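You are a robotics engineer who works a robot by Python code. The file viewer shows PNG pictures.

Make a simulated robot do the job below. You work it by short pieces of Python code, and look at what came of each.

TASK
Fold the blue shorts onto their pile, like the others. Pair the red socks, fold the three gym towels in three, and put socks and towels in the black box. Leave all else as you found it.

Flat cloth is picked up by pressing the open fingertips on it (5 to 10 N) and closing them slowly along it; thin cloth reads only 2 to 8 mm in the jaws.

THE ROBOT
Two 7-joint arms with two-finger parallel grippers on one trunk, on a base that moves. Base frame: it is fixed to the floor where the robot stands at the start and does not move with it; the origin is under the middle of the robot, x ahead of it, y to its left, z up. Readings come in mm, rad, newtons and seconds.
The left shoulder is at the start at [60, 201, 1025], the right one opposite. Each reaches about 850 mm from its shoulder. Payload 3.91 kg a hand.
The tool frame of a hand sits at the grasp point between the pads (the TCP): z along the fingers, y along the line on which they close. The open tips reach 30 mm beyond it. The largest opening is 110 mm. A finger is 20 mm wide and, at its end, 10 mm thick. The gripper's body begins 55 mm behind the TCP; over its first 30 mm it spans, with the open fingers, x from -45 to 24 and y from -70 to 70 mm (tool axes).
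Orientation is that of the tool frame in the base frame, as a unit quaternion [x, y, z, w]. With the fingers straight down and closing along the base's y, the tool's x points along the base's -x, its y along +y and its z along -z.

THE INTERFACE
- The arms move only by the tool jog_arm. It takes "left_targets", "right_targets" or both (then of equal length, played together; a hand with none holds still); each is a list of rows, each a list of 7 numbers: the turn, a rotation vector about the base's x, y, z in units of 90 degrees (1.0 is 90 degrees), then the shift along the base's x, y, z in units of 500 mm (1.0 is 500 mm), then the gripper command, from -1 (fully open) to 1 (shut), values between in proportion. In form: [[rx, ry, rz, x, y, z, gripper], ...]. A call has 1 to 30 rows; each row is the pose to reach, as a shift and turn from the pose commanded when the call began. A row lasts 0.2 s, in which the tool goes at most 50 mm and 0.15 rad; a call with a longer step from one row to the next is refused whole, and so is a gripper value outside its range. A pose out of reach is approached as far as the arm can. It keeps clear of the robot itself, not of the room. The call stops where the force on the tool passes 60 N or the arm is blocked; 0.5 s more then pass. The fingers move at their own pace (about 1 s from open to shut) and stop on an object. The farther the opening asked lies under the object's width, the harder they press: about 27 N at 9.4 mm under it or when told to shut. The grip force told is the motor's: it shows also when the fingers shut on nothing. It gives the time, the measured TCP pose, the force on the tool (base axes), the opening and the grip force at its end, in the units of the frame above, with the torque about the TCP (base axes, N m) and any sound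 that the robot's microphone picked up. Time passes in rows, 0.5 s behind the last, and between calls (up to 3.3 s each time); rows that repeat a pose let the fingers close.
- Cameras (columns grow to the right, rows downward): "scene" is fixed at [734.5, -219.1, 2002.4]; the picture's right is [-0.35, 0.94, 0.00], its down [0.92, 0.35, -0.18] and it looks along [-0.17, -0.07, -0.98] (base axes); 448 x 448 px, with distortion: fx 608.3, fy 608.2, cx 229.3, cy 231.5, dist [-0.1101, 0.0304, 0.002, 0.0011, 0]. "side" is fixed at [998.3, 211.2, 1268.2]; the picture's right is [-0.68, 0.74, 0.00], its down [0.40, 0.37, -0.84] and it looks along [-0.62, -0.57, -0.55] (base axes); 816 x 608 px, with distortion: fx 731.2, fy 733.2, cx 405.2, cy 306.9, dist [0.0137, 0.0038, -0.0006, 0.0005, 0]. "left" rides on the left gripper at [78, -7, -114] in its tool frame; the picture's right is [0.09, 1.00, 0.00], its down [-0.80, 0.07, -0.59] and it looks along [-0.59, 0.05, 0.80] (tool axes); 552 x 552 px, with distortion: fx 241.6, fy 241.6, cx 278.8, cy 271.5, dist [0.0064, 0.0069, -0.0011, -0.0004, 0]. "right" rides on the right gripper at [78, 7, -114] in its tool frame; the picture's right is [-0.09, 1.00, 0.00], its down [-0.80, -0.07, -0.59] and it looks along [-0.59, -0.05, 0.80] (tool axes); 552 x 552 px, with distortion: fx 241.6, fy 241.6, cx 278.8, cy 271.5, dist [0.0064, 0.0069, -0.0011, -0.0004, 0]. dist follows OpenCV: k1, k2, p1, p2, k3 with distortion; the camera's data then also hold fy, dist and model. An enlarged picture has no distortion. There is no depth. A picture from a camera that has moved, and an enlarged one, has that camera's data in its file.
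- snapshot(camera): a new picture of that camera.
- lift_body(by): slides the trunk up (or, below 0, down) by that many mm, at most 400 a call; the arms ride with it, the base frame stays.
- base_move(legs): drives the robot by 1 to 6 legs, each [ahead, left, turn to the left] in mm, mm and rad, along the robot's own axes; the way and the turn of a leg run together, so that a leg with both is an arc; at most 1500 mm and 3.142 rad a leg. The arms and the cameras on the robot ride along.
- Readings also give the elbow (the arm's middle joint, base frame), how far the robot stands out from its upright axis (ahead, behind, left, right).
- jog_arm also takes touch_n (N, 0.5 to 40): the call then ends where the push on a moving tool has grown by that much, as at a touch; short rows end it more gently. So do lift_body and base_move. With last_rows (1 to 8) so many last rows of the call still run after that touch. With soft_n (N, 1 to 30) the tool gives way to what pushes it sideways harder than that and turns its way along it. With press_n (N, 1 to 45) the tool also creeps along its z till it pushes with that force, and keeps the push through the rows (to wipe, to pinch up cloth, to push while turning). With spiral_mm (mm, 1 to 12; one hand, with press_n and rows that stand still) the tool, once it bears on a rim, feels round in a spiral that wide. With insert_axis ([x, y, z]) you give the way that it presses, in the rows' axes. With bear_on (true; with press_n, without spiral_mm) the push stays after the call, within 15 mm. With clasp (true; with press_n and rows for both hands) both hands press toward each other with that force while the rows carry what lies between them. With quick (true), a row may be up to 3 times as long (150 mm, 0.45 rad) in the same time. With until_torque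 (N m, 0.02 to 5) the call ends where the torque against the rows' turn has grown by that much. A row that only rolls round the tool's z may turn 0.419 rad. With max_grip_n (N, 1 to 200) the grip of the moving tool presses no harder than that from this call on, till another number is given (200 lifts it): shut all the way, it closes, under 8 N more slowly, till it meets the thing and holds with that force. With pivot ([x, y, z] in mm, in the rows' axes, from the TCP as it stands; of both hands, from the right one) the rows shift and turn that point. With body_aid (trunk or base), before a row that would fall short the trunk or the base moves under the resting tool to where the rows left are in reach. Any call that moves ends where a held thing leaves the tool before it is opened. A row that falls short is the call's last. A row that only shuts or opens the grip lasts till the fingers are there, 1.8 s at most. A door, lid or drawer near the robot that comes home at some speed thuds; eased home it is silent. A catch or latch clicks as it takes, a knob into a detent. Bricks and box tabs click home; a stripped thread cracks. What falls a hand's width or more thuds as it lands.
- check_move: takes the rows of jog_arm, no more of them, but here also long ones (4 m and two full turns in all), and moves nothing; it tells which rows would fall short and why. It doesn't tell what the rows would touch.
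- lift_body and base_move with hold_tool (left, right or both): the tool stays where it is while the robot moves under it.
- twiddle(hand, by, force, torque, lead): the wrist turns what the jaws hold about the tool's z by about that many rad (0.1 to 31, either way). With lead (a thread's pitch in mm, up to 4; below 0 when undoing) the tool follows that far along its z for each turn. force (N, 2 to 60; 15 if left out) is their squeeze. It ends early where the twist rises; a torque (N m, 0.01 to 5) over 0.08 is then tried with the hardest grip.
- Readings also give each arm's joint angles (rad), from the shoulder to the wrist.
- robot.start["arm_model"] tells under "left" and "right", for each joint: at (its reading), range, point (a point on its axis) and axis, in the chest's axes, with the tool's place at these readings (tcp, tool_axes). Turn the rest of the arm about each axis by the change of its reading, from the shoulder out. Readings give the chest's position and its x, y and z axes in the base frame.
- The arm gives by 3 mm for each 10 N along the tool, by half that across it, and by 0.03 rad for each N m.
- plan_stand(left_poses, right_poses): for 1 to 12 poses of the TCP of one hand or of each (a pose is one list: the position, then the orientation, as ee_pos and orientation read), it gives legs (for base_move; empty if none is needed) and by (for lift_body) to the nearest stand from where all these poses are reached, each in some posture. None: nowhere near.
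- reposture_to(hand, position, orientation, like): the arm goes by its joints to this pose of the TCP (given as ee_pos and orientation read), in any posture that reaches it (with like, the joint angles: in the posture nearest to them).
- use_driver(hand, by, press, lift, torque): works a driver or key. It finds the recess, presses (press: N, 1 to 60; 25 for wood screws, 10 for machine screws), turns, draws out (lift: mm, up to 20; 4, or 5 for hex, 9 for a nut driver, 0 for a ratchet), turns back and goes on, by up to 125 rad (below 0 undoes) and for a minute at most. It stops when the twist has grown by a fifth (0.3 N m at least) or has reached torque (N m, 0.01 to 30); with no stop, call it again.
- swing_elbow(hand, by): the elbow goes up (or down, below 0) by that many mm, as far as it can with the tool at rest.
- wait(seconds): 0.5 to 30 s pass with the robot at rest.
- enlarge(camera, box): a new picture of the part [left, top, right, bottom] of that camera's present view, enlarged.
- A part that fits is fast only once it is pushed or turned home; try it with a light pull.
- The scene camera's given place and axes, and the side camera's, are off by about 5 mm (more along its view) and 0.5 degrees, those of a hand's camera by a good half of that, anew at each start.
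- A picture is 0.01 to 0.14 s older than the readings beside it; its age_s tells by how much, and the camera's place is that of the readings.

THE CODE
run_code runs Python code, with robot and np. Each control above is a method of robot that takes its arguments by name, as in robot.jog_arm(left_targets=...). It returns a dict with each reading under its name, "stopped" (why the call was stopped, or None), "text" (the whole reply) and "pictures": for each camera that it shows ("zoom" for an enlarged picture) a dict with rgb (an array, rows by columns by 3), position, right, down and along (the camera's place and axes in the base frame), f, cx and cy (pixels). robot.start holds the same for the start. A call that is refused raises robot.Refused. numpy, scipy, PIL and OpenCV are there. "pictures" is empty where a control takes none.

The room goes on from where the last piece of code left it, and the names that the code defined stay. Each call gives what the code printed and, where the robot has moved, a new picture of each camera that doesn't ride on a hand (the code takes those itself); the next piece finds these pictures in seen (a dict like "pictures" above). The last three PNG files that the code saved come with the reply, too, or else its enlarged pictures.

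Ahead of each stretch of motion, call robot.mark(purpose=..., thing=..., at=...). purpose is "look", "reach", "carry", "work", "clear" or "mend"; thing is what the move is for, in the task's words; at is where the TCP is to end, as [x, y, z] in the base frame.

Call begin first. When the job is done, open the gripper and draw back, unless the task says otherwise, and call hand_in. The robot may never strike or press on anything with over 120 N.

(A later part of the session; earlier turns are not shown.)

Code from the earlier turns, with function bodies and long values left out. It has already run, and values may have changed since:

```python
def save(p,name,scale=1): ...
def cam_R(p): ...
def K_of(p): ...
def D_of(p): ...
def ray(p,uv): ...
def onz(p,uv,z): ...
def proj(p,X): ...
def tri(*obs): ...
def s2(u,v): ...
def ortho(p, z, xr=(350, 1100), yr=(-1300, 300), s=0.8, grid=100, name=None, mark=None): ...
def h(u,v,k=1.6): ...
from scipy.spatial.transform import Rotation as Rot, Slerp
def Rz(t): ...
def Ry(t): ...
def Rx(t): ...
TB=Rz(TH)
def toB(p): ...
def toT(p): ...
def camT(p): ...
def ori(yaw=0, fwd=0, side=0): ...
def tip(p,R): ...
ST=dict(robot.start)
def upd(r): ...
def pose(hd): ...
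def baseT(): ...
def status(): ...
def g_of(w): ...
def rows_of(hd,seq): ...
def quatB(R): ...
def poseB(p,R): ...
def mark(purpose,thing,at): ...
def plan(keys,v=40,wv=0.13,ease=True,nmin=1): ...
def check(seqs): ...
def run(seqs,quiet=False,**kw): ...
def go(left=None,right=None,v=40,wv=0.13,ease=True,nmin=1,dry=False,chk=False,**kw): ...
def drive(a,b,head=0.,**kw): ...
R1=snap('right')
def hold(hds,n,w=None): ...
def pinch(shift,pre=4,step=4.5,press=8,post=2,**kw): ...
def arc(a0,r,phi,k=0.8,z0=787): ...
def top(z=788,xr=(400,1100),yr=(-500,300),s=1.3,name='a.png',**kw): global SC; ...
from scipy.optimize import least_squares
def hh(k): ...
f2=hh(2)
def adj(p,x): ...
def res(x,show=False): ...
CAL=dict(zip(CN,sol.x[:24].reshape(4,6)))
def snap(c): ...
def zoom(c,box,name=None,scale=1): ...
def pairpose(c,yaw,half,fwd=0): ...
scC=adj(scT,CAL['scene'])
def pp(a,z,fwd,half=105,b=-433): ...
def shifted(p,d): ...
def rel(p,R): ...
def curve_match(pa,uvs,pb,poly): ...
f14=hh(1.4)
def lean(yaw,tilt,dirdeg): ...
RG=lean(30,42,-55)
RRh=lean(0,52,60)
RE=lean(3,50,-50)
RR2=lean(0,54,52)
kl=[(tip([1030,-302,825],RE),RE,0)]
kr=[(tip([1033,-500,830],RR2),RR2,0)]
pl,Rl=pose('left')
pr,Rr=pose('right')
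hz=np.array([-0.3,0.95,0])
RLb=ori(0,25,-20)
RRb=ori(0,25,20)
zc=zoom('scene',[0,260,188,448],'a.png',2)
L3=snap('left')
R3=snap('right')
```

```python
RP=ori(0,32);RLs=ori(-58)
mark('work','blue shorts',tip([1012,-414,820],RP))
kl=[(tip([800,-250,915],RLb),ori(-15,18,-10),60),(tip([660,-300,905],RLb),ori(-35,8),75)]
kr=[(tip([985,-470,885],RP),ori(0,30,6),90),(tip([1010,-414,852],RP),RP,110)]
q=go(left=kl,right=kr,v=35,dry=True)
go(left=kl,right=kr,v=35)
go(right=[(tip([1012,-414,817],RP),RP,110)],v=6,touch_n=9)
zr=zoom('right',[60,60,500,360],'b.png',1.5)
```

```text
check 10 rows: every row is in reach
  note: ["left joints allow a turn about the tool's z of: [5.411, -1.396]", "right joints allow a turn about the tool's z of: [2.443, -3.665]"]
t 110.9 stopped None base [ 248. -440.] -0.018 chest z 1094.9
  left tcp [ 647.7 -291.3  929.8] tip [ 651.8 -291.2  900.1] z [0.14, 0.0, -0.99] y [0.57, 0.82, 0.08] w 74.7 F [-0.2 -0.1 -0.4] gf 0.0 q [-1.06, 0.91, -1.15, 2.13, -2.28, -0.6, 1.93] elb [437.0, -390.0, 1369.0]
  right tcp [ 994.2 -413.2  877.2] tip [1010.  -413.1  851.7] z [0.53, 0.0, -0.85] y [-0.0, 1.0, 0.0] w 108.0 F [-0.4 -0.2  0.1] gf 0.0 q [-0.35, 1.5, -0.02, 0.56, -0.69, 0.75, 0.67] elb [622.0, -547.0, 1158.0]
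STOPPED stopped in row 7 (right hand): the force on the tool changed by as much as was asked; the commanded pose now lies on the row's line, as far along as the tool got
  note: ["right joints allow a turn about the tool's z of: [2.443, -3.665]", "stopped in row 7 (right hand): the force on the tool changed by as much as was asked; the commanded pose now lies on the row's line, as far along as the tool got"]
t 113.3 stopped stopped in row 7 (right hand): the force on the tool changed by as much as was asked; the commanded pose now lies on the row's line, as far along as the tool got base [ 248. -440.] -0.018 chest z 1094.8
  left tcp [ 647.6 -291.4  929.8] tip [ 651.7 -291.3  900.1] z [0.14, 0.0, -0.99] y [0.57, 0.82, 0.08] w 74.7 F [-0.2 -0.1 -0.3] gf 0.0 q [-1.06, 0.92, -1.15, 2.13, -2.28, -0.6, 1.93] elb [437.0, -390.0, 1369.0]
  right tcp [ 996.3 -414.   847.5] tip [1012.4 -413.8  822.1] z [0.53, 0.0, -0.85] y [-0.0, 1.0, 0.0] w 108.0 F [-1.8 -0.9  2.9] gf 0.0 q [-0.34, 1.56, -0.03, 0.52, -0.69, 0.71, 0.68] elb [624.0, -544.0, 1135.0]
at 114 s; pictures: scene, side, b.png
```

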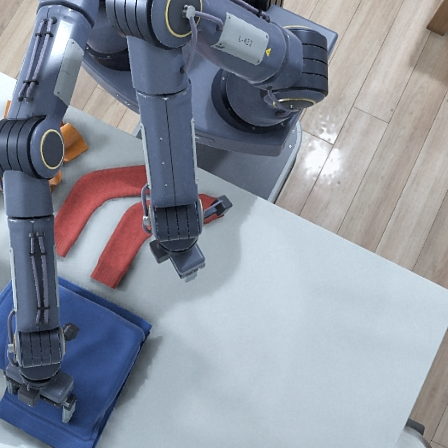

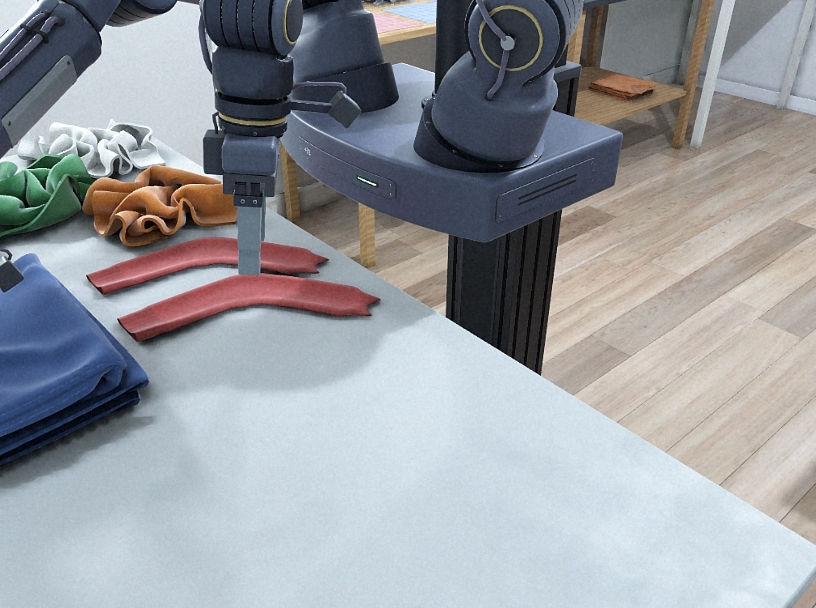

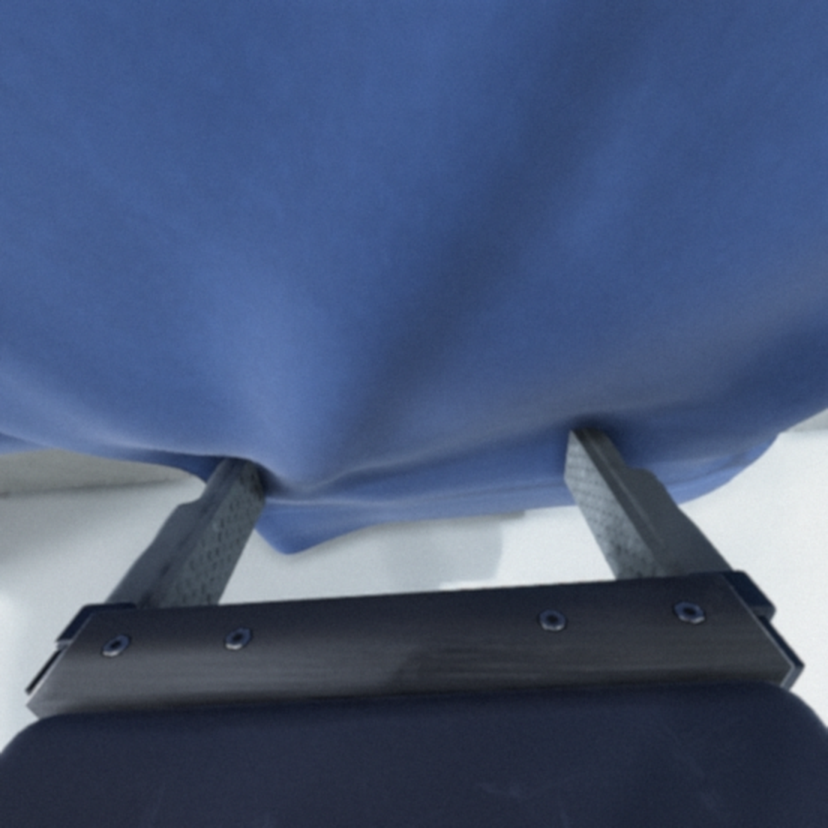

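```python
ortho(scC,786,xr=(440,800),yr=(-680,-230),s=2.4,grid=50,name='a.png')
ortho(adj(R1,CAL['right']),786,xr=(440,800),yr=(-680,-230),s=2.4,grid=50,name='b.png')
```

```text
at 114 s; pictures: a.png, b.png
```

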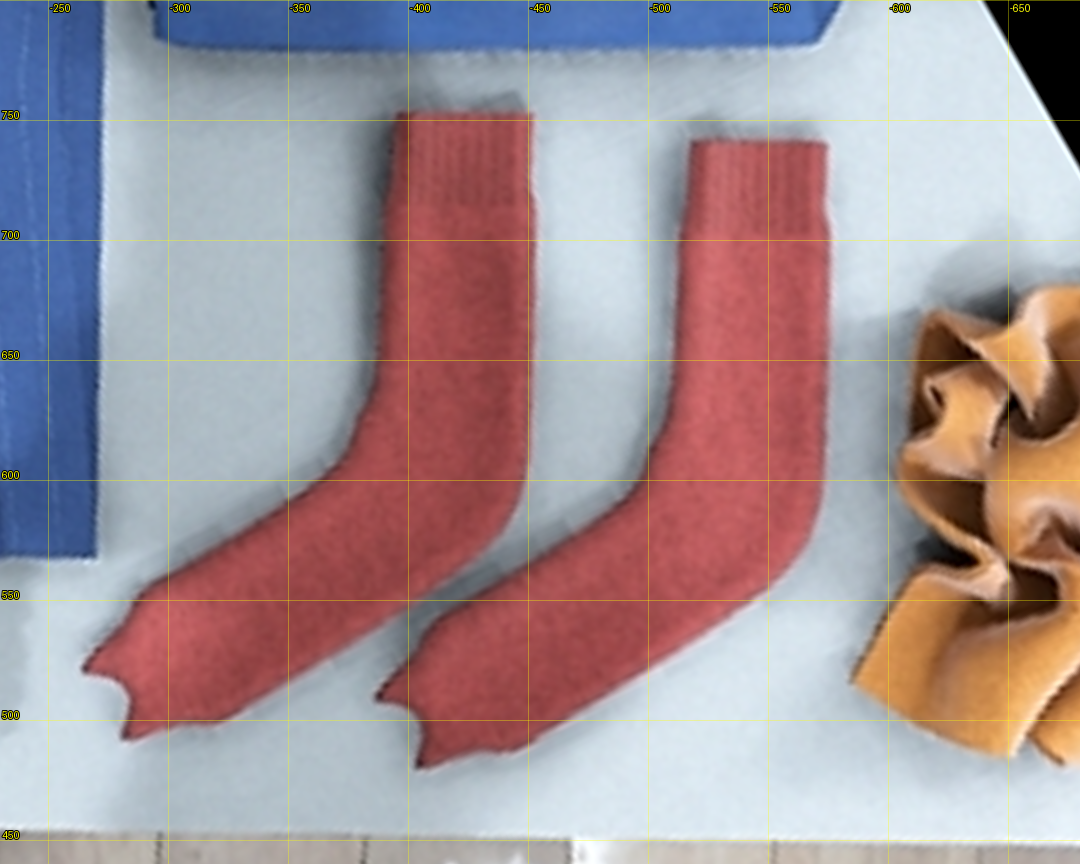

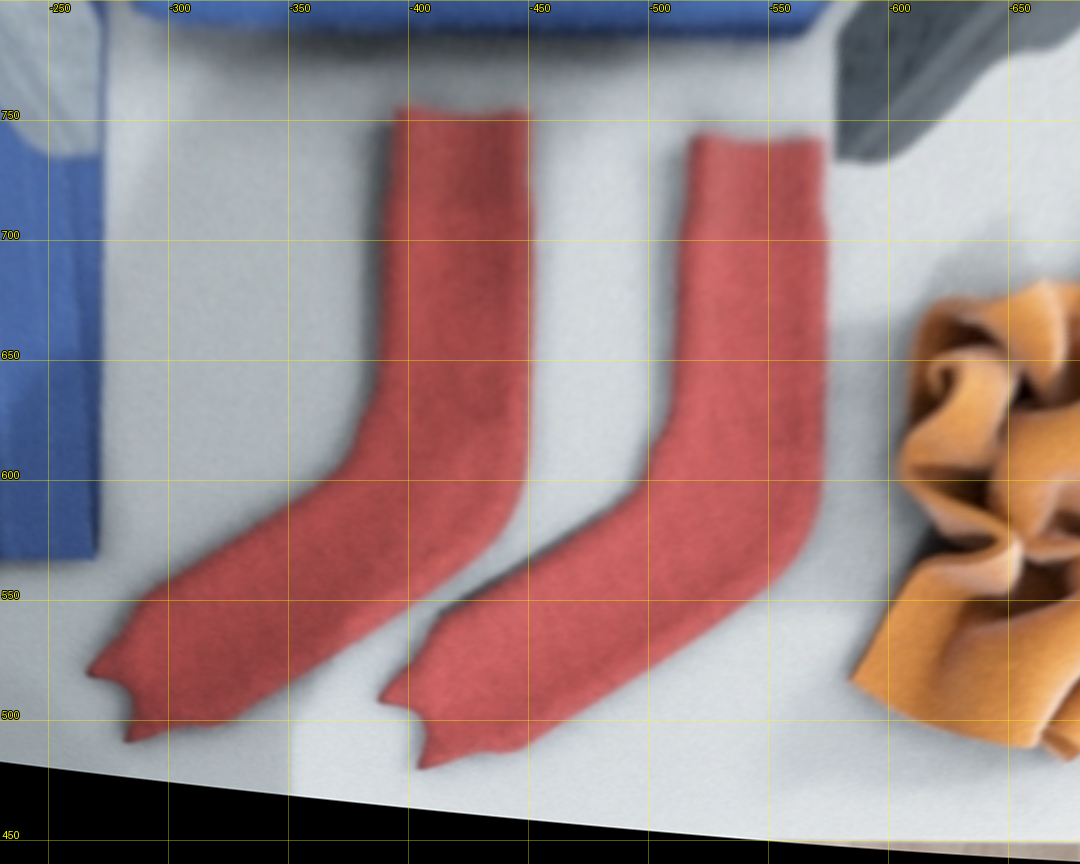

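```python
AM=robot.start['arm_model']
def chestT():
    return toT(ST['chest position']), TB.T@np.array(ST['chest axes']).T
def fk(hd,q,chest=None):
    m=AM[hd];R=np.eye(3);t=np.zeros(3);pts=[]
    for i in range(7):
        ax=np.array(m['axis'][i]);p=np.array(m['point'][i]);pts.append(R@p+t)
        Ri=Rot.from_rotvec(ax/np.linalg.norm(ax)*(q[i]-m['at'][i])).as_matrix()
        t=R@(p-Ri@p)+t;R=R@Ri
    c,C=chestT() if chest is None else chest
    return C@(R@np.array(m['tcp'])+t)+c, C@R@np.array(m['tool_axes']).T, np.array(pts)@C.T+c
def ik(hd,p,R,q0,chest=None,wq=1.0):
    lim=np.array(AM[hd]['range']);q0=np.clip(np.array(q0,float),lim[:,0]+.02,lim[:,1]-.02)
    def f(q):
        a,B,_=fk(hd,q,chest);return np.r_[a-p,200*Rot.from_matrix(B@R.T).as_rotvec(),wq*(q-q0)]
    s=least_squares(f,q0,bounds=(lim[:,0]+.01,lim[:,1]-.01));return s.x,np.linalg.norm(s.fun[:6])
print(fk('left',ST['left_joint angles'])[0],pose('left')[0],fk('right',ST['right_joint angles'])[0],pose('right')[0])
RLs=lean(-59,15,-59);RRs=lean(0,15,180)
gl=np.array([543,-481,783.5]);gr=np.array([688,-544,783.5])
pre=tip(gl+[0,25,85],RLs)
qn,e=ik('left',pre,RLs,[-0.6,0.6,-0.2,2.0,-0.2,0.5,-0.5]);print(np.round(qn,2).tolist(),e,fk('left',qn)[2][3])
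q0=np.array(ST['left_joint angles'])
for s in np.linspace(0,1,7):
    a,B,pts=fk('left',q0+(qn-q0)*s);print(a+30*B[:,2],pts[3])
kl=[(tip([590,-400,890],RLs),RLs,70),(tip(gl+[0,0,40],RLs),RLs,70),(tip(gl,RLs),RLs,70)]
kr=[(tip([900,-470,900],RP),ori(0,20),90),(tip(gr+[0,0,50],RRs),RRs,72),(tip(gr,RRs),RRs,72)]
q=go(left=kl,right=kr,dry=True)
```

```text
[ 645.5 -290.5  930.4] [ 647.6 -291.4  929.8] [ 994.9 -413.4  848.7] [ 996.3 -414.   847.5]
[-0.88, 0.74, -0.27, 2.32, -0.05, 0.08, -0.31] 0.007516160037992443 [ 452.7 -319.8 1390. ]
[ 649.6 -290.6  900.6] [ 438.2 -389.2 1368.7]
[ 664.7 -348.5  891.6] [ 442.  -377.9 1372.9]
[ 670.9 -387.9  889.3] [ 445.3 -366.4 1376.8]
[ 664.2 -411.7  886.3] [ 448.  -354.8 1380.4]
[ 641.  -426.4  879.7] [ 450.2 -343.1 1383.9]
[ 600.  -439.4  871.9] [ 451.8 -331.4 1387.1]
[ 543.  -456.   868.5] [ 452.7 -319.8 1390. ]
check 14 rows: every row is in reach
at 114 s; pictures: scene, side
```

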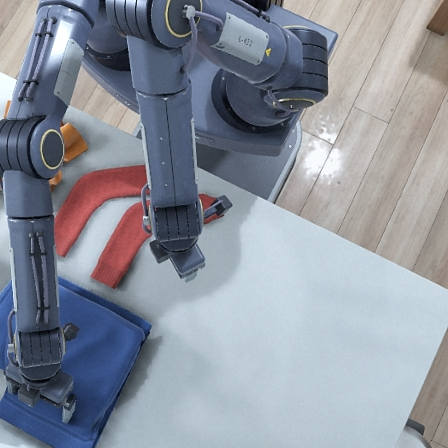

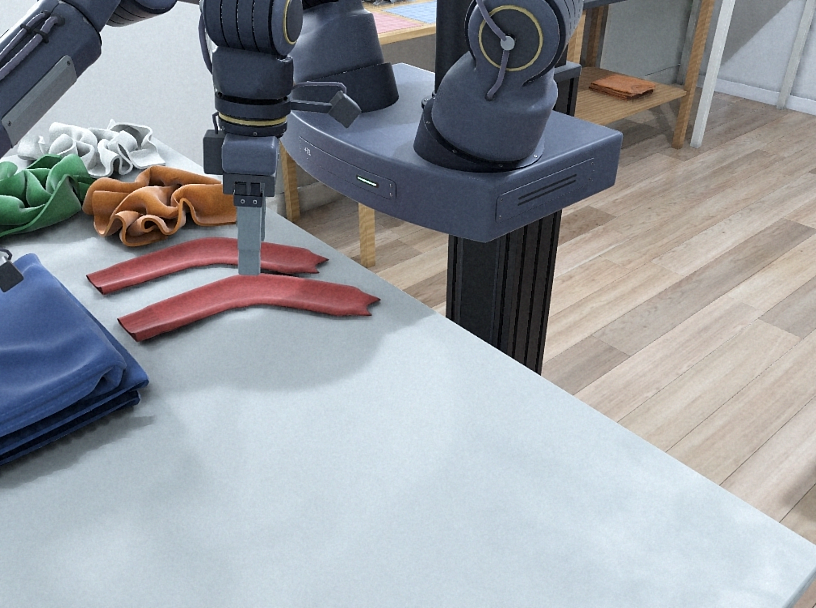

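```python
mark('reach','red socks',tip(gr,RRs))
go(right=[(tip([1000,-418,865],RP),RP,105),(tip([880,-500,895],RP),ori(0,15),85),(tip([720,-544,860],RRs),lean(0,10,180),72)],v=38,quiet=True)
upd(robot.reposture_to(hand='left',position=toB(pre).tolist(),orientation=quatB(RLs),like=[float(x) for x in qn]))
go(left=[(tip(gl+[0,0,35],RLs),RLs,71),(tip(gl,RLs),RLs,71)],right=[(tip(gr+[0,0,35],RRs),RRs,72),(tip(gr,RRs),RRs,72)],v=22)
L3=snap('left');R3=snap('right');save(L3,'b.png',1.3);save(R3,'c.png',1.3)
zc=zoom('scene',[0,260,188,448],'a.png',1.6)
```

```text
note: ["right joints allow a turn about the tool's z of: [3.142, -4.014]"]
  note: ["left joints allow a turn about the tool's z of: [4.189, -0.349]", "right joints allow a turn about the tool's z of: [3.142, -4.014]"]
t 121.9 stopped None base [ 248. -440.] -0.018 chest z 1095.2
  left tcp [ 538.9 -474.5  812.6] tip [ 543.  -481.2  783.6] z [0.13, -0.22, -0.97] y [0.86, 0.51, -0.0] w 71.8 F [0.2 0.  0.5] gf 0.1 q [-0.84, 1.08, -0.22, 2.23, -0.05, -0.18, -0.26] elb [505.0, -396.0, 1322.0]
  right tcp [ 695.8 -543.4  811.8] tip [ 688.  -543.4  782.8] z [-0.26, 0.0, -0.97] y [-0.0, 1.0, 0.0] w 72.2 F [-0.1 -0.2  0.4] gf 0.0 q [-0.12, 1.08, 0.06, 1.56, -0.46, 0.88, 0.55] elb [600.0, -669.0, 1256.0]
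at 122 s; pictures: scene, side, b.png, c.png, a.png
```

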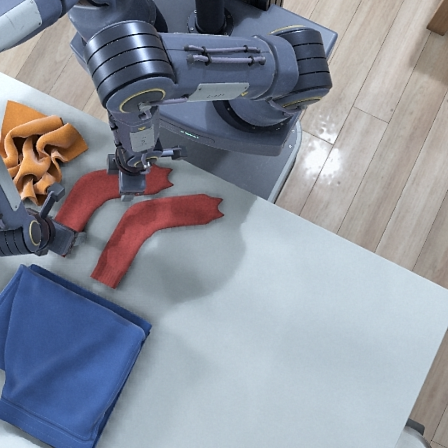

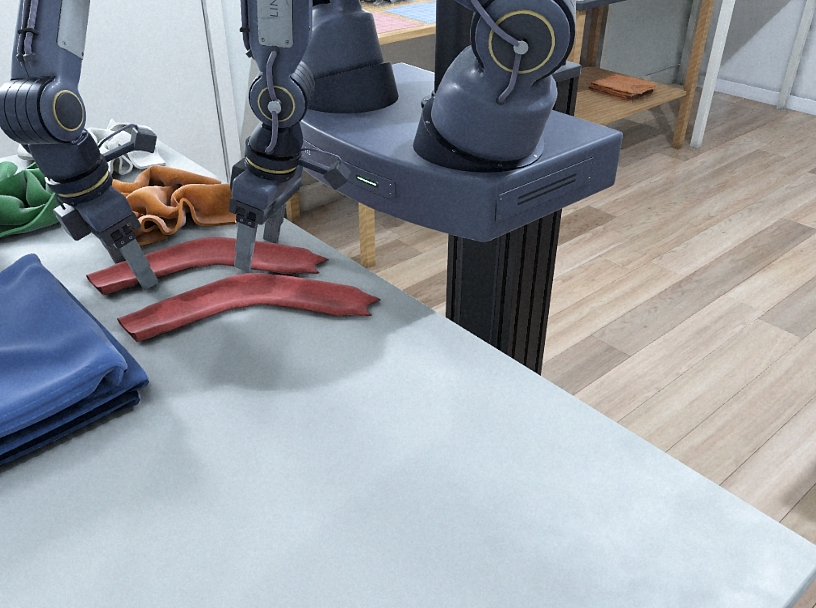

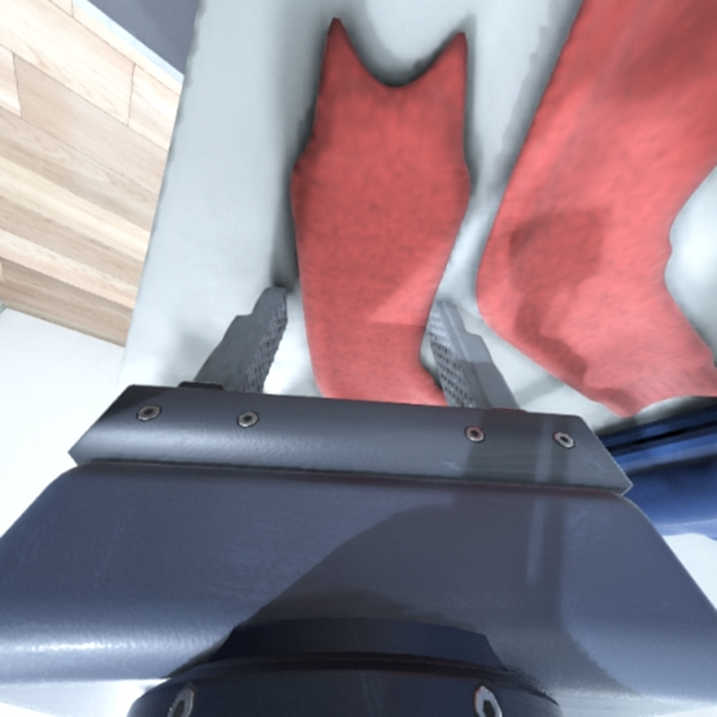

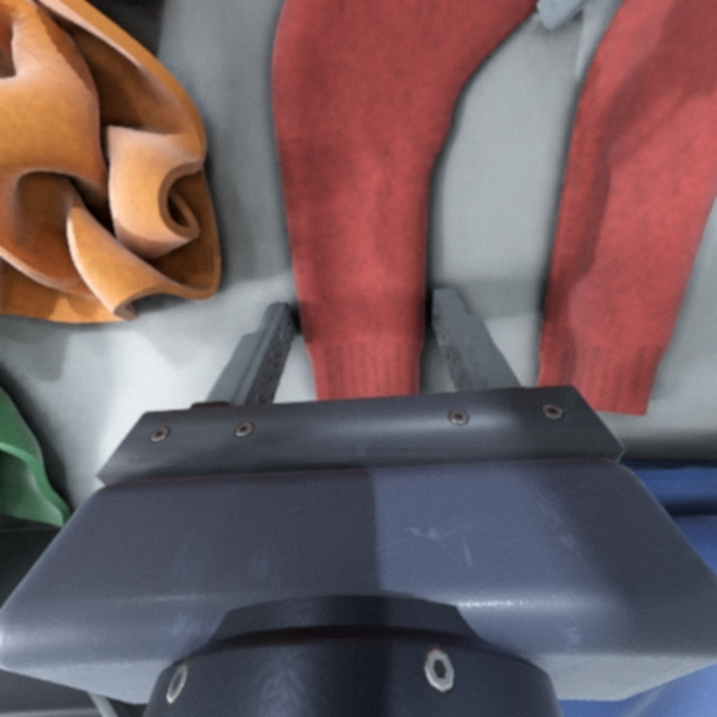

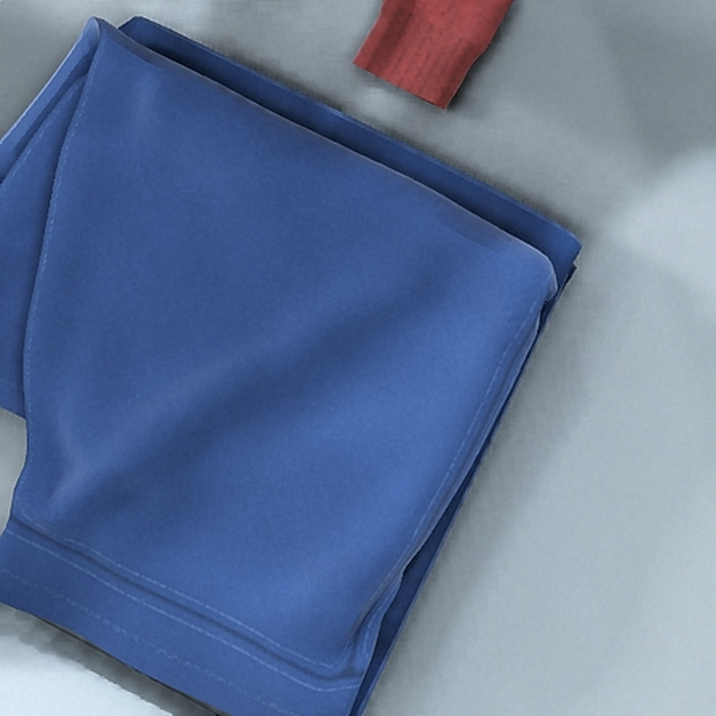

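```python
pl,Rl=pose('left');pr,Rr=pose('right')
pl=pl+[1,0.6,-1];pr=pr+[0,0,-0.5]
ws=(62,54,46,38,31,24,24,24)
run({'left':[(pl,Rl,w) for w in ws],'right':[(pr,Rr,w) for w in ws]})
zs=zoom('side',[60,170,400,380],'a.png',1.3)
dS=np.array([11.5,122.5,0])
mark('carry','red socks',pr+dS+[0,0,12])
go(left=[(pl+[0,2,40],Rl,24)],right=[(pr+[0,2,40],Rr,24)],v=14)
zs=zoom('side',[60,170,400,380],'b.png',1.3)
```

```text
note: ['left_mean force: [0.31, 0.11, 1.38]', 'right_mean force: [-0.03, -0.12, 0.31]', "left joints allow a turn about the tool's z of: [4.189, -0.349]", "right joints allow a turn about the tool's z of: [3.142, -4.014]"]
t 147.6 stopped None base [ 248. -440.] -0.018 chest z 1095.2
  left tcp [ 539.7 -473.9  812.6] tip [ 543.7 -480.6  783.6] z [0.13, -0.22, -0.97] y [0.85, 0.52, -0.0] w 24.4 F [ 0.5 -0.1  1.1] gf 0.5 q [-0.84, 1.08, -0.22, 2.23, -0.04, -0.18, -0.26] elb [506.0, -395.0, 1321.0]
  right tcp [ 696.2 -544.1  812.1] tip [ 688.5 -543.9  783.1] z [-0.26, 0.01, -0.97] y [-0.0, 1.0, 0.01] w 24.4 F [ 0.  -0.2  0.2] gf 0.1 q [-0.11, 1.08, 0.06, 1.56, -0.46, 0.88, 0.54] elb [599.0, -671.0, 1256.0]
  note: ["left joints allow a turn about the tool's z of: [4.363, -4.887]", "right joints allow a turn about the tool's z of: [3.142, -4.014]"]
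t 149.2 stopped None base [ 248. -440.] -0.018 chest z 1095.1
  left tcp [ 540.2 -471.4  850.5] tip [ 544.2 -478.1  821.5] z [0.13, -0.22, -0.97] y [0.86, 0.51, -0.0] w 24.4 F [ 0.1 -0.2 -0.6] gf 0.0 q [-0.87, 0.94, -0.23, 2.26, -0.05, -0.06, -0.26] elb [483.0, -368.0, 1355.0]
  right tcp [ 695.4 -541.7  850.9] tip [ 687.5 -541.8  822. ] z [-0.26, -0.0, -0.96] y [-0.0, 1.0, -0.0] w 24.4 F [ 0.  -0.1  0.1] gf 0.0 q [-0.14, 1.0, 0.08, 1.58, -0.44, 0.96, 0.55] elb [584.0, -672.0, 1281.0]
at 149 s; pictures: scene, side, a.png, b.png
```

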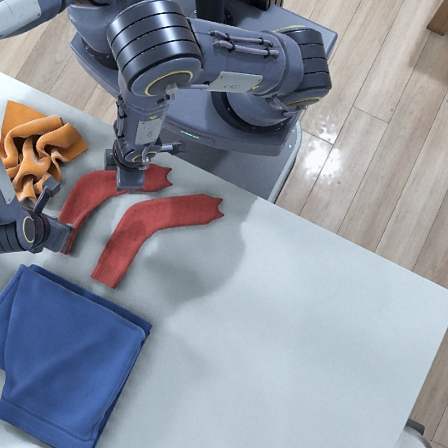

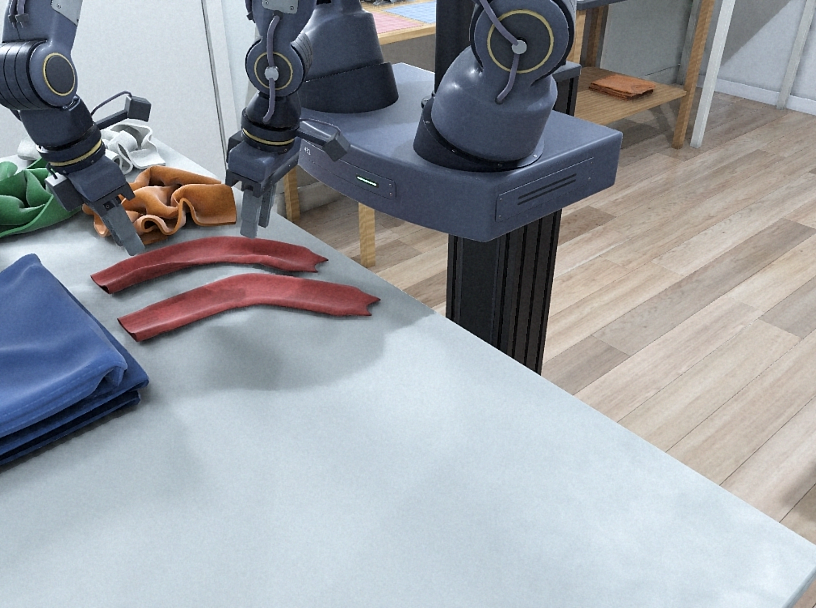

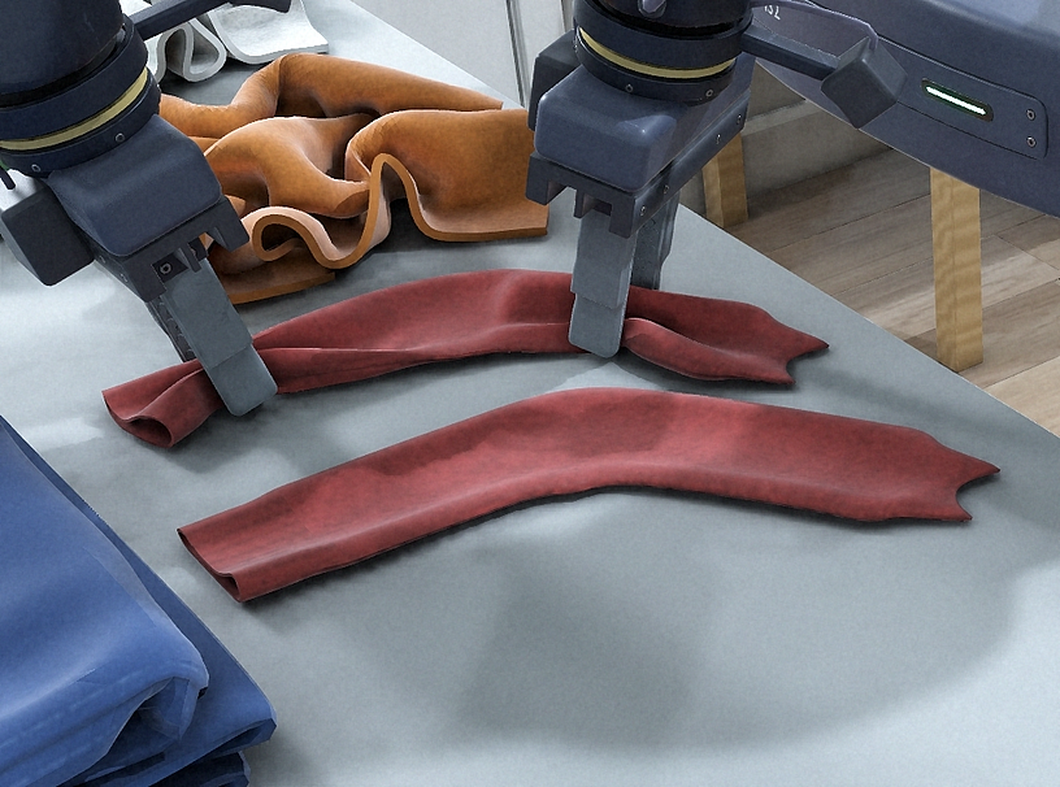

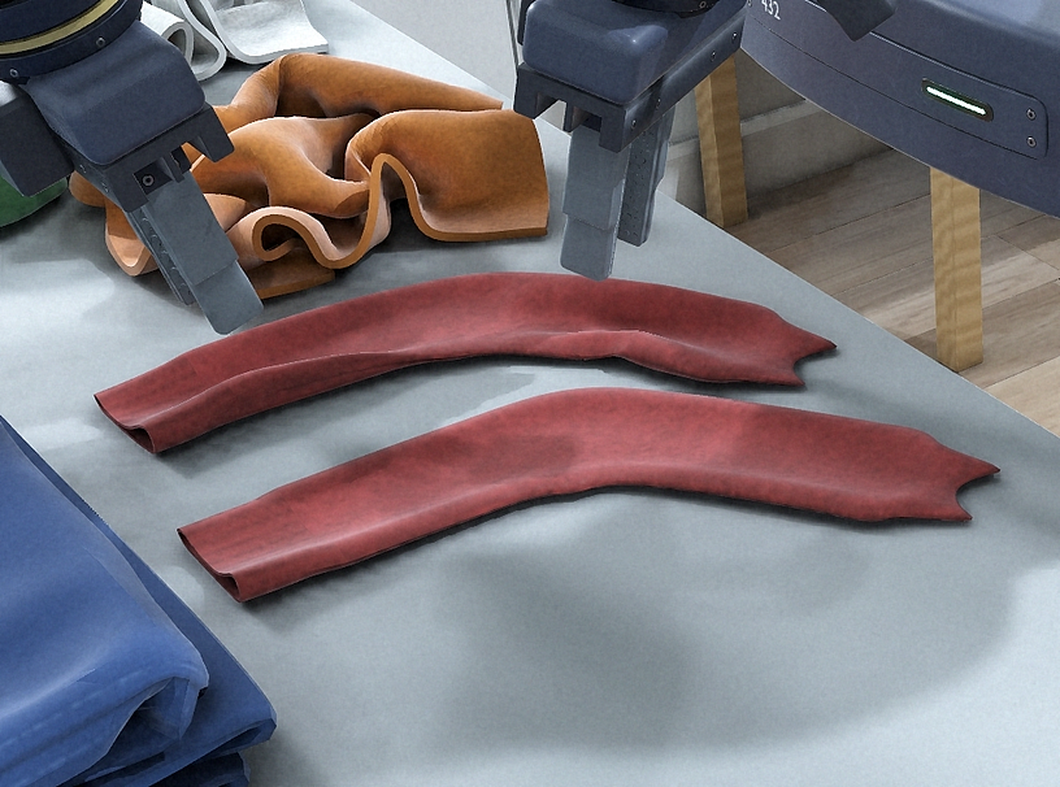

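```python
mark('mend','red socks',pr)
go(left=[(pl+[0,0,24],Rl,62),(pl+[0,0,16],Rl,68),(pl,Rl,68)],right=[(pr+[0,0,24],Rr,62),(pr+[0,0,16],Rr,70),(pr,Rr,70)],v=7,quiet=True)
run({'left':[(pl,Rl,0)],'right':[(pr,Rr,0)]})
mark('carry','red socks',pr+dS+[0,0,12])
go(left=[(pl+[0,2,42],Rl,0)],right=[(pr+[0,2,42],Rr,0)],v=14)
zs=zoom('side',[60,170,400,380],'b.png',1.3)
```

```text
note: ["left joints allow a turn about the tool's z of: [4.189, -0.349]", "right joints allow a turn about the tool's z of: [3.142, -4.014]"]
  note: ["left joints allow a turn about the tool's z of: [4.189, -0.349]", "right joints allow a turn about the tool's z of: [3.142, -4.014]"]
t 153.3 stopped None base [ 248. -440.] -0.018 chest z 1095.6
  left tcp [ 539.8 -473.3  812.1] tip [ 543.7 -480.   783.1] z [0.13, -0.22, -0.97] y [0.86, 0.51, -0.0] w 6.3 F [ 0.   0.  -0.5] gf 7.0 q [-0.83, 1.08, -0.22, 2.22, -0.06, -0.17, -0.26] elb [508.0, -394.0, 1321.0]
  right tcp [ 696.  -543.1  811.6] tip [ 688.2 -543.2  782.6] z [-0.26, -0.0, -0.97] y [-0.0, 1.0, -0.0] w 5.5 F [ 1.3 -0.8  2.9] gf 10.5 q [-0.11, 1.09, 0.07, 1.56, -0.47, 0.89, 0.56] elb [600.0, -669.0, 1255.0]
  note: ["left joints allow a turn about the tool's z of: [4.363, -4.887]", "right joints allow a turn about the tool's z of: [3.142, -4.014]"]
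t 154.3 stopped None base [ 248. -440.] -0.018 chest z 1095.6
  left tcp [ 539.6 -471.9  853.6] tip [ 543.8 -478.6  824.6] z [0.14, -0.22, -0.97] y [0.86, 0.51, 0.01] w 6.3 F [-0.1 -0.  -0.8] gf 7.0 q [-0.88, 0.93, -0.24, 2.26, -0.05, -0.06, -0.26] elb [479.0, -370.0, 1357.0]
  right tcp [ 695.1 -540.9  852.8] tip [ 687.3 -541.1  823.8] z [-0.26, -0.01, -0.97] y [-0.0, 1.0, -0.01] w 5.2 F [-0.1 -0.   0. ] gf 27.2 q [-0.13, 1.0, 0.09, 1.58, -0.44, 0.96, 0.56] elb [584.0, -673.0, 1282.0]
at 155 s; pictures: scene, side, b.png
```

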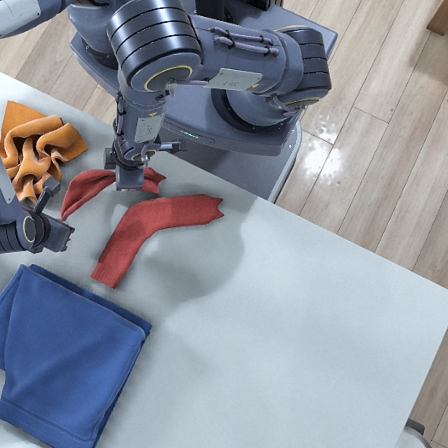

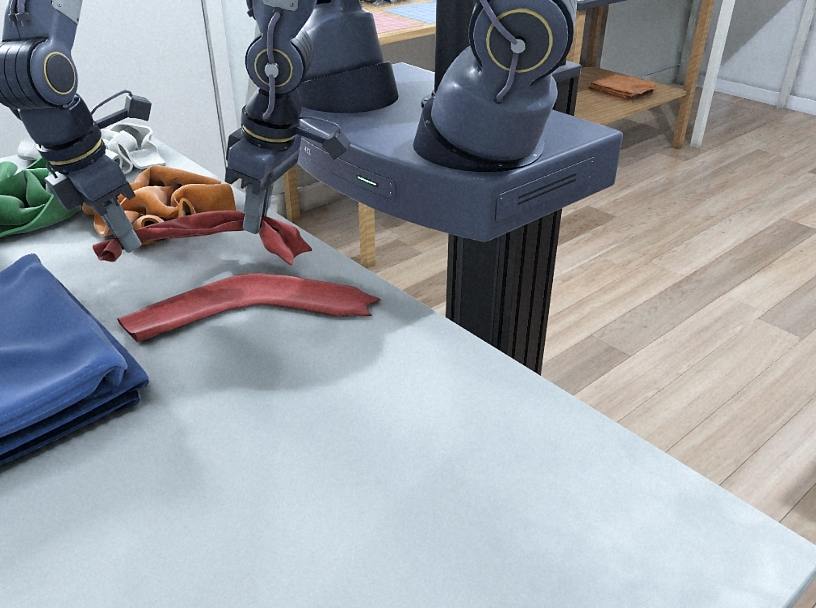

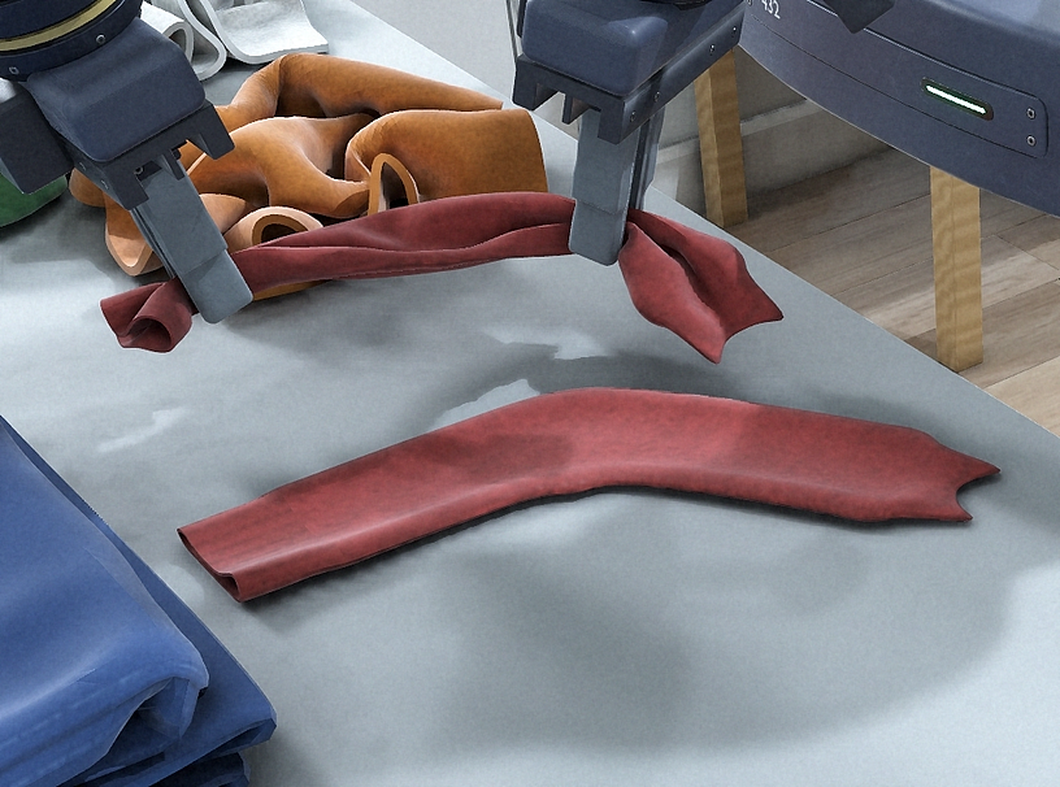

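```python
offs=[np.array([2,60,55.]),dS+[-7,13,48],dS+[-5,8,28],dS+[0,0,9]]
go(left=[(pl+o,Rl,0) for o in offs],right=[(pr+o,Rr,0) for o in offs],v=17)
zs=zoom('side',[60,170,400,380],'a.png',1.3)
pl2,_=pose('left');pr2,_=pose('right')
mark('clear','red socks',pr2+[0,0,60])
def relrows(p,R): return [(p+[0,0,0.5*i],R,w) for i,w in enumerate((20,40,60,66))]+[(p+[0,0,z],R,66) for z in(8,25,50,70)]
run({'left':relrows(pl2,Rl),'right':relrows(pr2,Rr)})
zs=zoom('side',[60,170,400,380],'b.png',1.3)
R3=snap('right');save(R3,'c.png',1.3)
```

```text
note: ["left joints allow a turn about the tool's z of: [3.665, -5.76]", "right joints allow a turn about the tool's z of: [2.967, -4.014]"]
t 158.4 stopped None base [ 248. -440.] -0.018 chest z 1095.1
  left tcp [ 552.  -350.9  820.6] tip [ 555.9 -357.7  791.6] z [0.13, -0.23, -0.97] y [0.86, 0.51, -0.01] w 6.3 F [ 0.1 -0.3 -0.5] gf 6.6 q [-0.43, 0.91, -0.29, 2.4, -0.31, -0.26, -0.48] elb [550.0, -277.0, 1329.0]
  right tcp [ 707.9 -420.9  820.1] tip [ 700.2 -420.8  791.1] z [-0.26, 0.0, -0.97] y [-0.0, 1.0, 0.01] w 5.2 F [-0.2  0.1  0.4] gf 27.4 q [-0.31, 1.24, 0.13, 1.34, -0.41, 1.0, 0.7] elb [608.0, -593.0, 1233.0]
  note: ["left joints allow a turn about the tool's z of: [5.061, -5.236]", "right joints allow a turn about the tool's z of: [3.142, -4.189]"]
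t 161.2 stopped None base [ 248. -440.] -0.018 chest z 1095.0
  left tcp [ 551.9 -351.1  890.3] tip [ 556.  -358.   861.4] z [0.14, -0.23, -0.96] y [0.86, 0.51, -0.0] w 66.2 F [ 0.2  0.  -0.5] gf 0.2 q [-0.5, 0.6, -0.27, 2.45, -0.3, 0.0, -0.46] elb [476.0, -231.0, 1389.0]
  right tcp [ 707.6 -420.9  890.2] tip [ 699.9 -420.8  861.2] z [-0.26, 0.0, -0.97] y [-0.0, 1.0, 0.01] w 66.2 F [ 0.  -0.2  0.2] gf 0.2 q [-0.34, 1.09, 0.16, 1.36, -0.37, 1.12, 0.7] elb [587.0, -605.0, 1275.0]
at 161 s; pictures: scene, side, a.png, b.png, c.png
```

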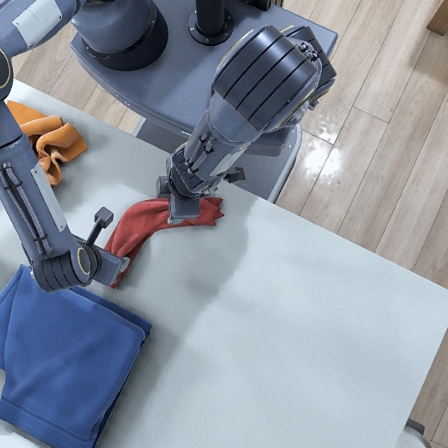

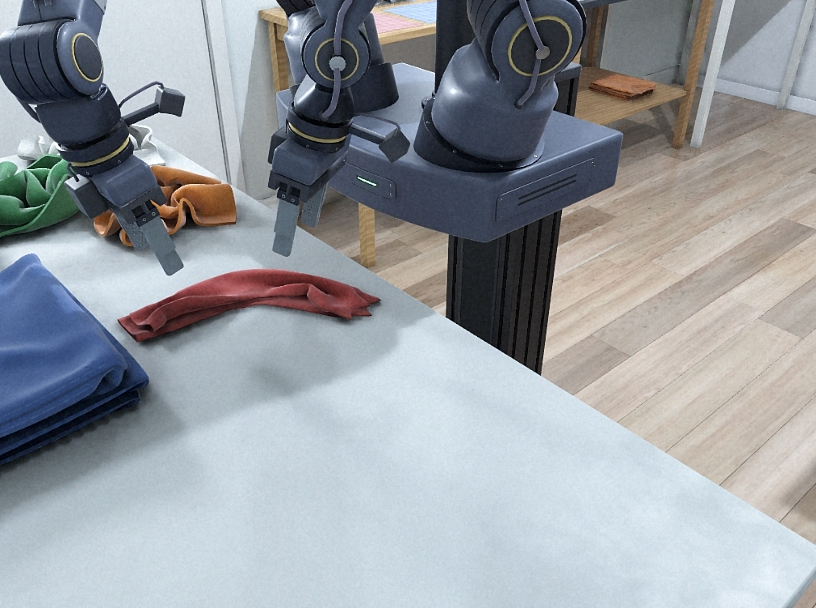

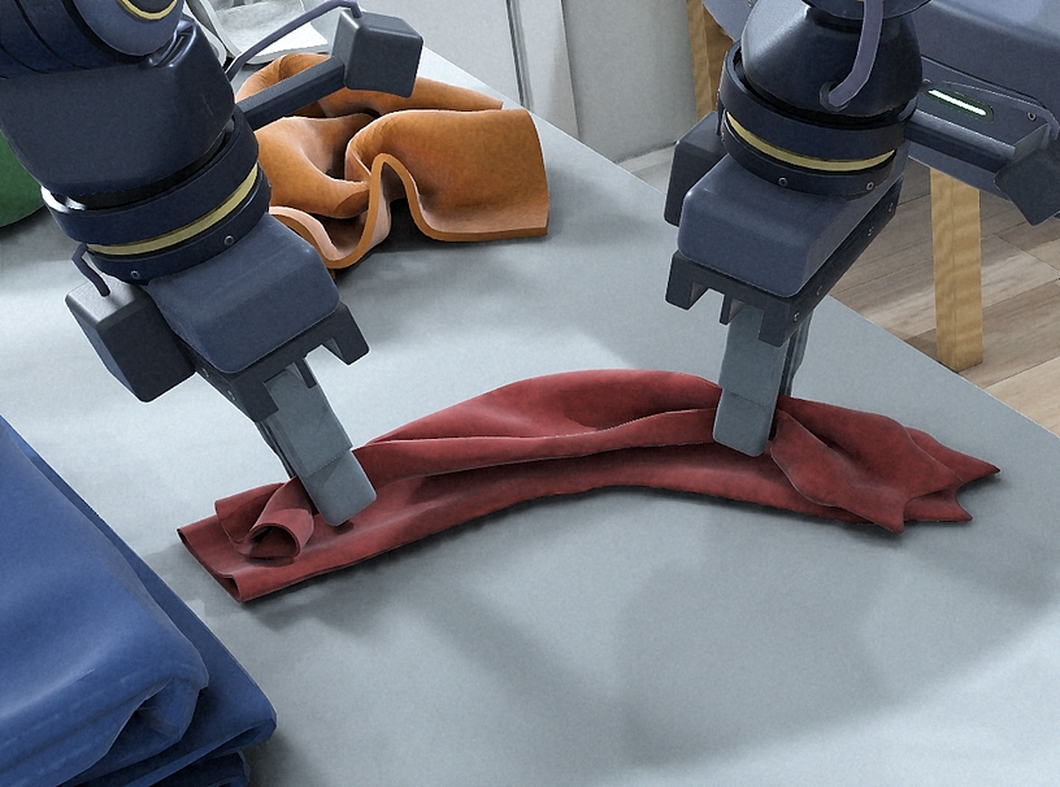

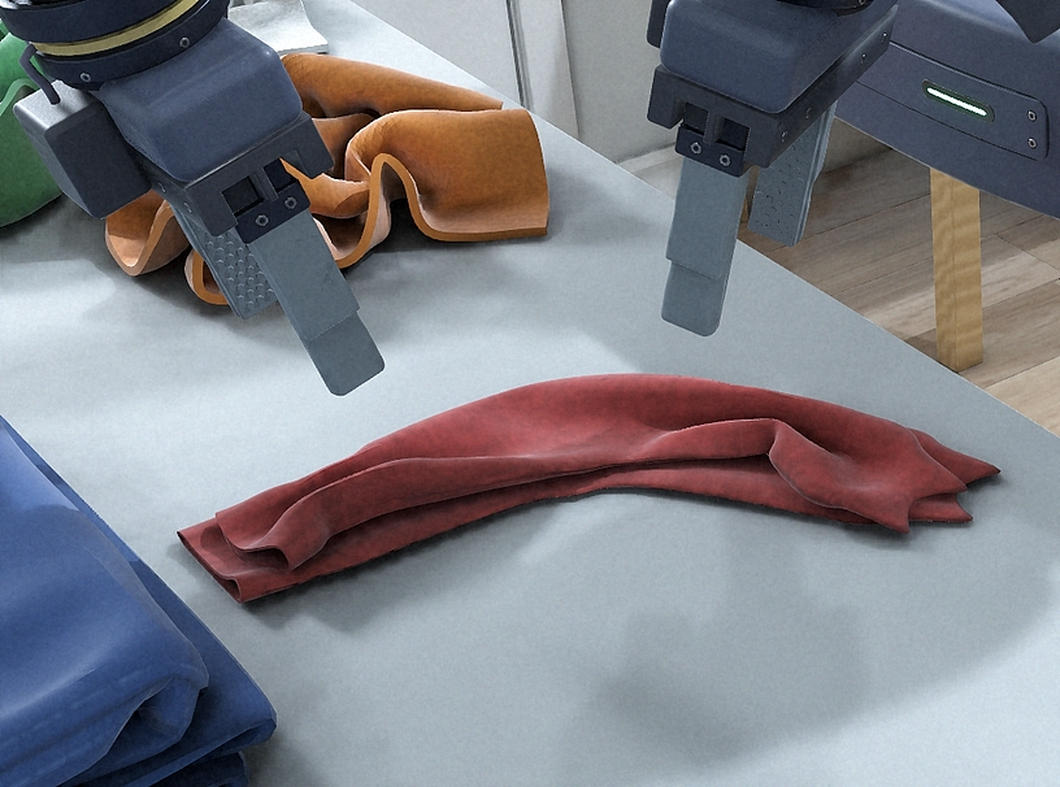

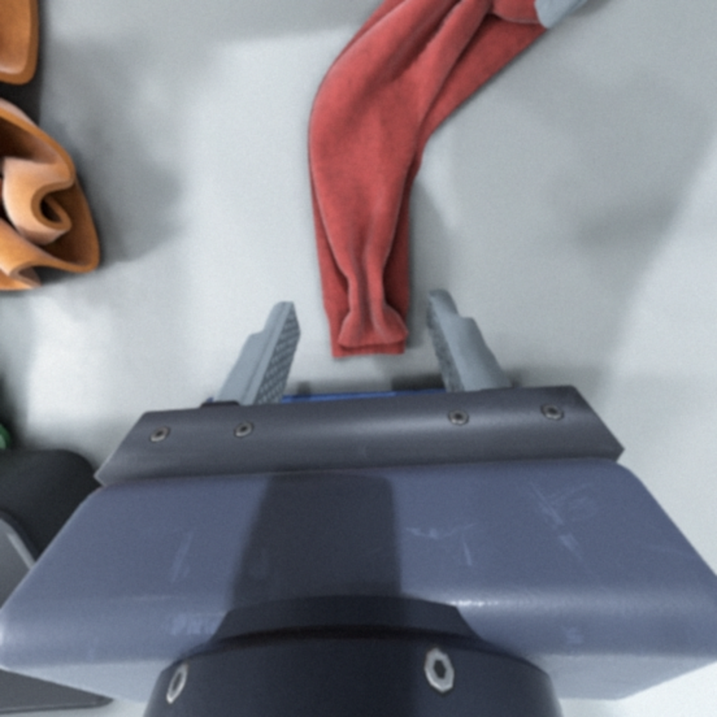

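```python
mark('work','red socks',pr2+[0,0,-3])
go(left=[(pl2+[0,0,35],Rl,10),(pl2+[0,0,20],Rl,0),(pl2+[0,0,-2.5],Rl,0)],right=[(pr2+[0,0,35],Rr,10),(pr2+[0,0,20],Rr,0),(pr2+[0,0,-2.5],Rr,0)],v=9)
p1,_=pose('left');p2,_=pose('right')
def spread(p,R): return [(p+[0,0,-0.3*i],R,w) for i,w in enumerate((12,22,32,42,48))]+[(p+[0,0,z],R,50) for z in(0,8,25,50,75)]
run({'left':spread(p1,Rl),'right':spread(p2,Rr)})
zs=zoom('side',[60,170,400,380],'b.png',1.3)
R3=snap('right');save(R3,'c.png',1.3)
```

```text
note: ["left joints allow a turn about the tool's z of: [3.665, -0.873]", "right joints allow a turn about the tool's z of: [2.967, -4.014]"]
t 163.8 stopped None base [ 248. -440.] -0.018 chest z 1095.0
  left tcp [ 552.2 -350.8  818. ] tip [ 556.2 -357.5  789. ] z [0.13, -0.22, -0.97] y [0.86, 0.51, 0.0] w 0.0 F [-0.   0.2  0.1] gf 20.9 q [-0.44, 0.92, -0.3, 2.4, -0.3, -0.28, -0.48] elb [552.0, -281.0, 1326.0]
  right tcp [ 708.2 -421.   817.9] tip [ 700.4 -421.2  788.9] z [-0.26, -0.0, -0.97] y [0.0, 1.0, -0.01] w 0.0 F [ 0.4 -0.1  1.3] gf 20.1 q [-0.32, 1.24, 0.12, 1.32, -0.39, 1.0, 0.7] elb [608.0, -589.0, 1232.0]
  note: ["left joints allow a turn about the tool's z of: [3.665, -5.236]", "right joints allow a turn about the tool's z of: [3.142, -4.014]"]
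t 166.8 stopped None base [ 248. -440.] -0.018 chest z 1094.4
  left tcp [ 552.5 -350.5  893.2] tip [ 556.4 -357.2  864.2] z [0.13, -0.22, -0.97] y [0.85, 0.52, -0.01] w 51.1 F [ 0.  -0.3 -0.5] gf 0.2 q [-0.5, 0.58, -0.27, 2.44, -0.3, 0.04, -0.45] elb [472.0, -230.0, 1390.0]
  right tcp [ 708.2 -421.4  892.8] tip [ 700.4 -421.2  863.8] z [-0.26, 0.01, -0.97] y [-0.0, 1.0, 0.01] w 51.1 F [ 0.  -0.2  0.1] gf 0.0 q [-0.34, 1.09, 0.16, 1.36, -0.37, 1.13, 0.7] elb [587.0, -607.0, 1276.0]
at 167 s; pictures: scene, side, b.png, c.png
```

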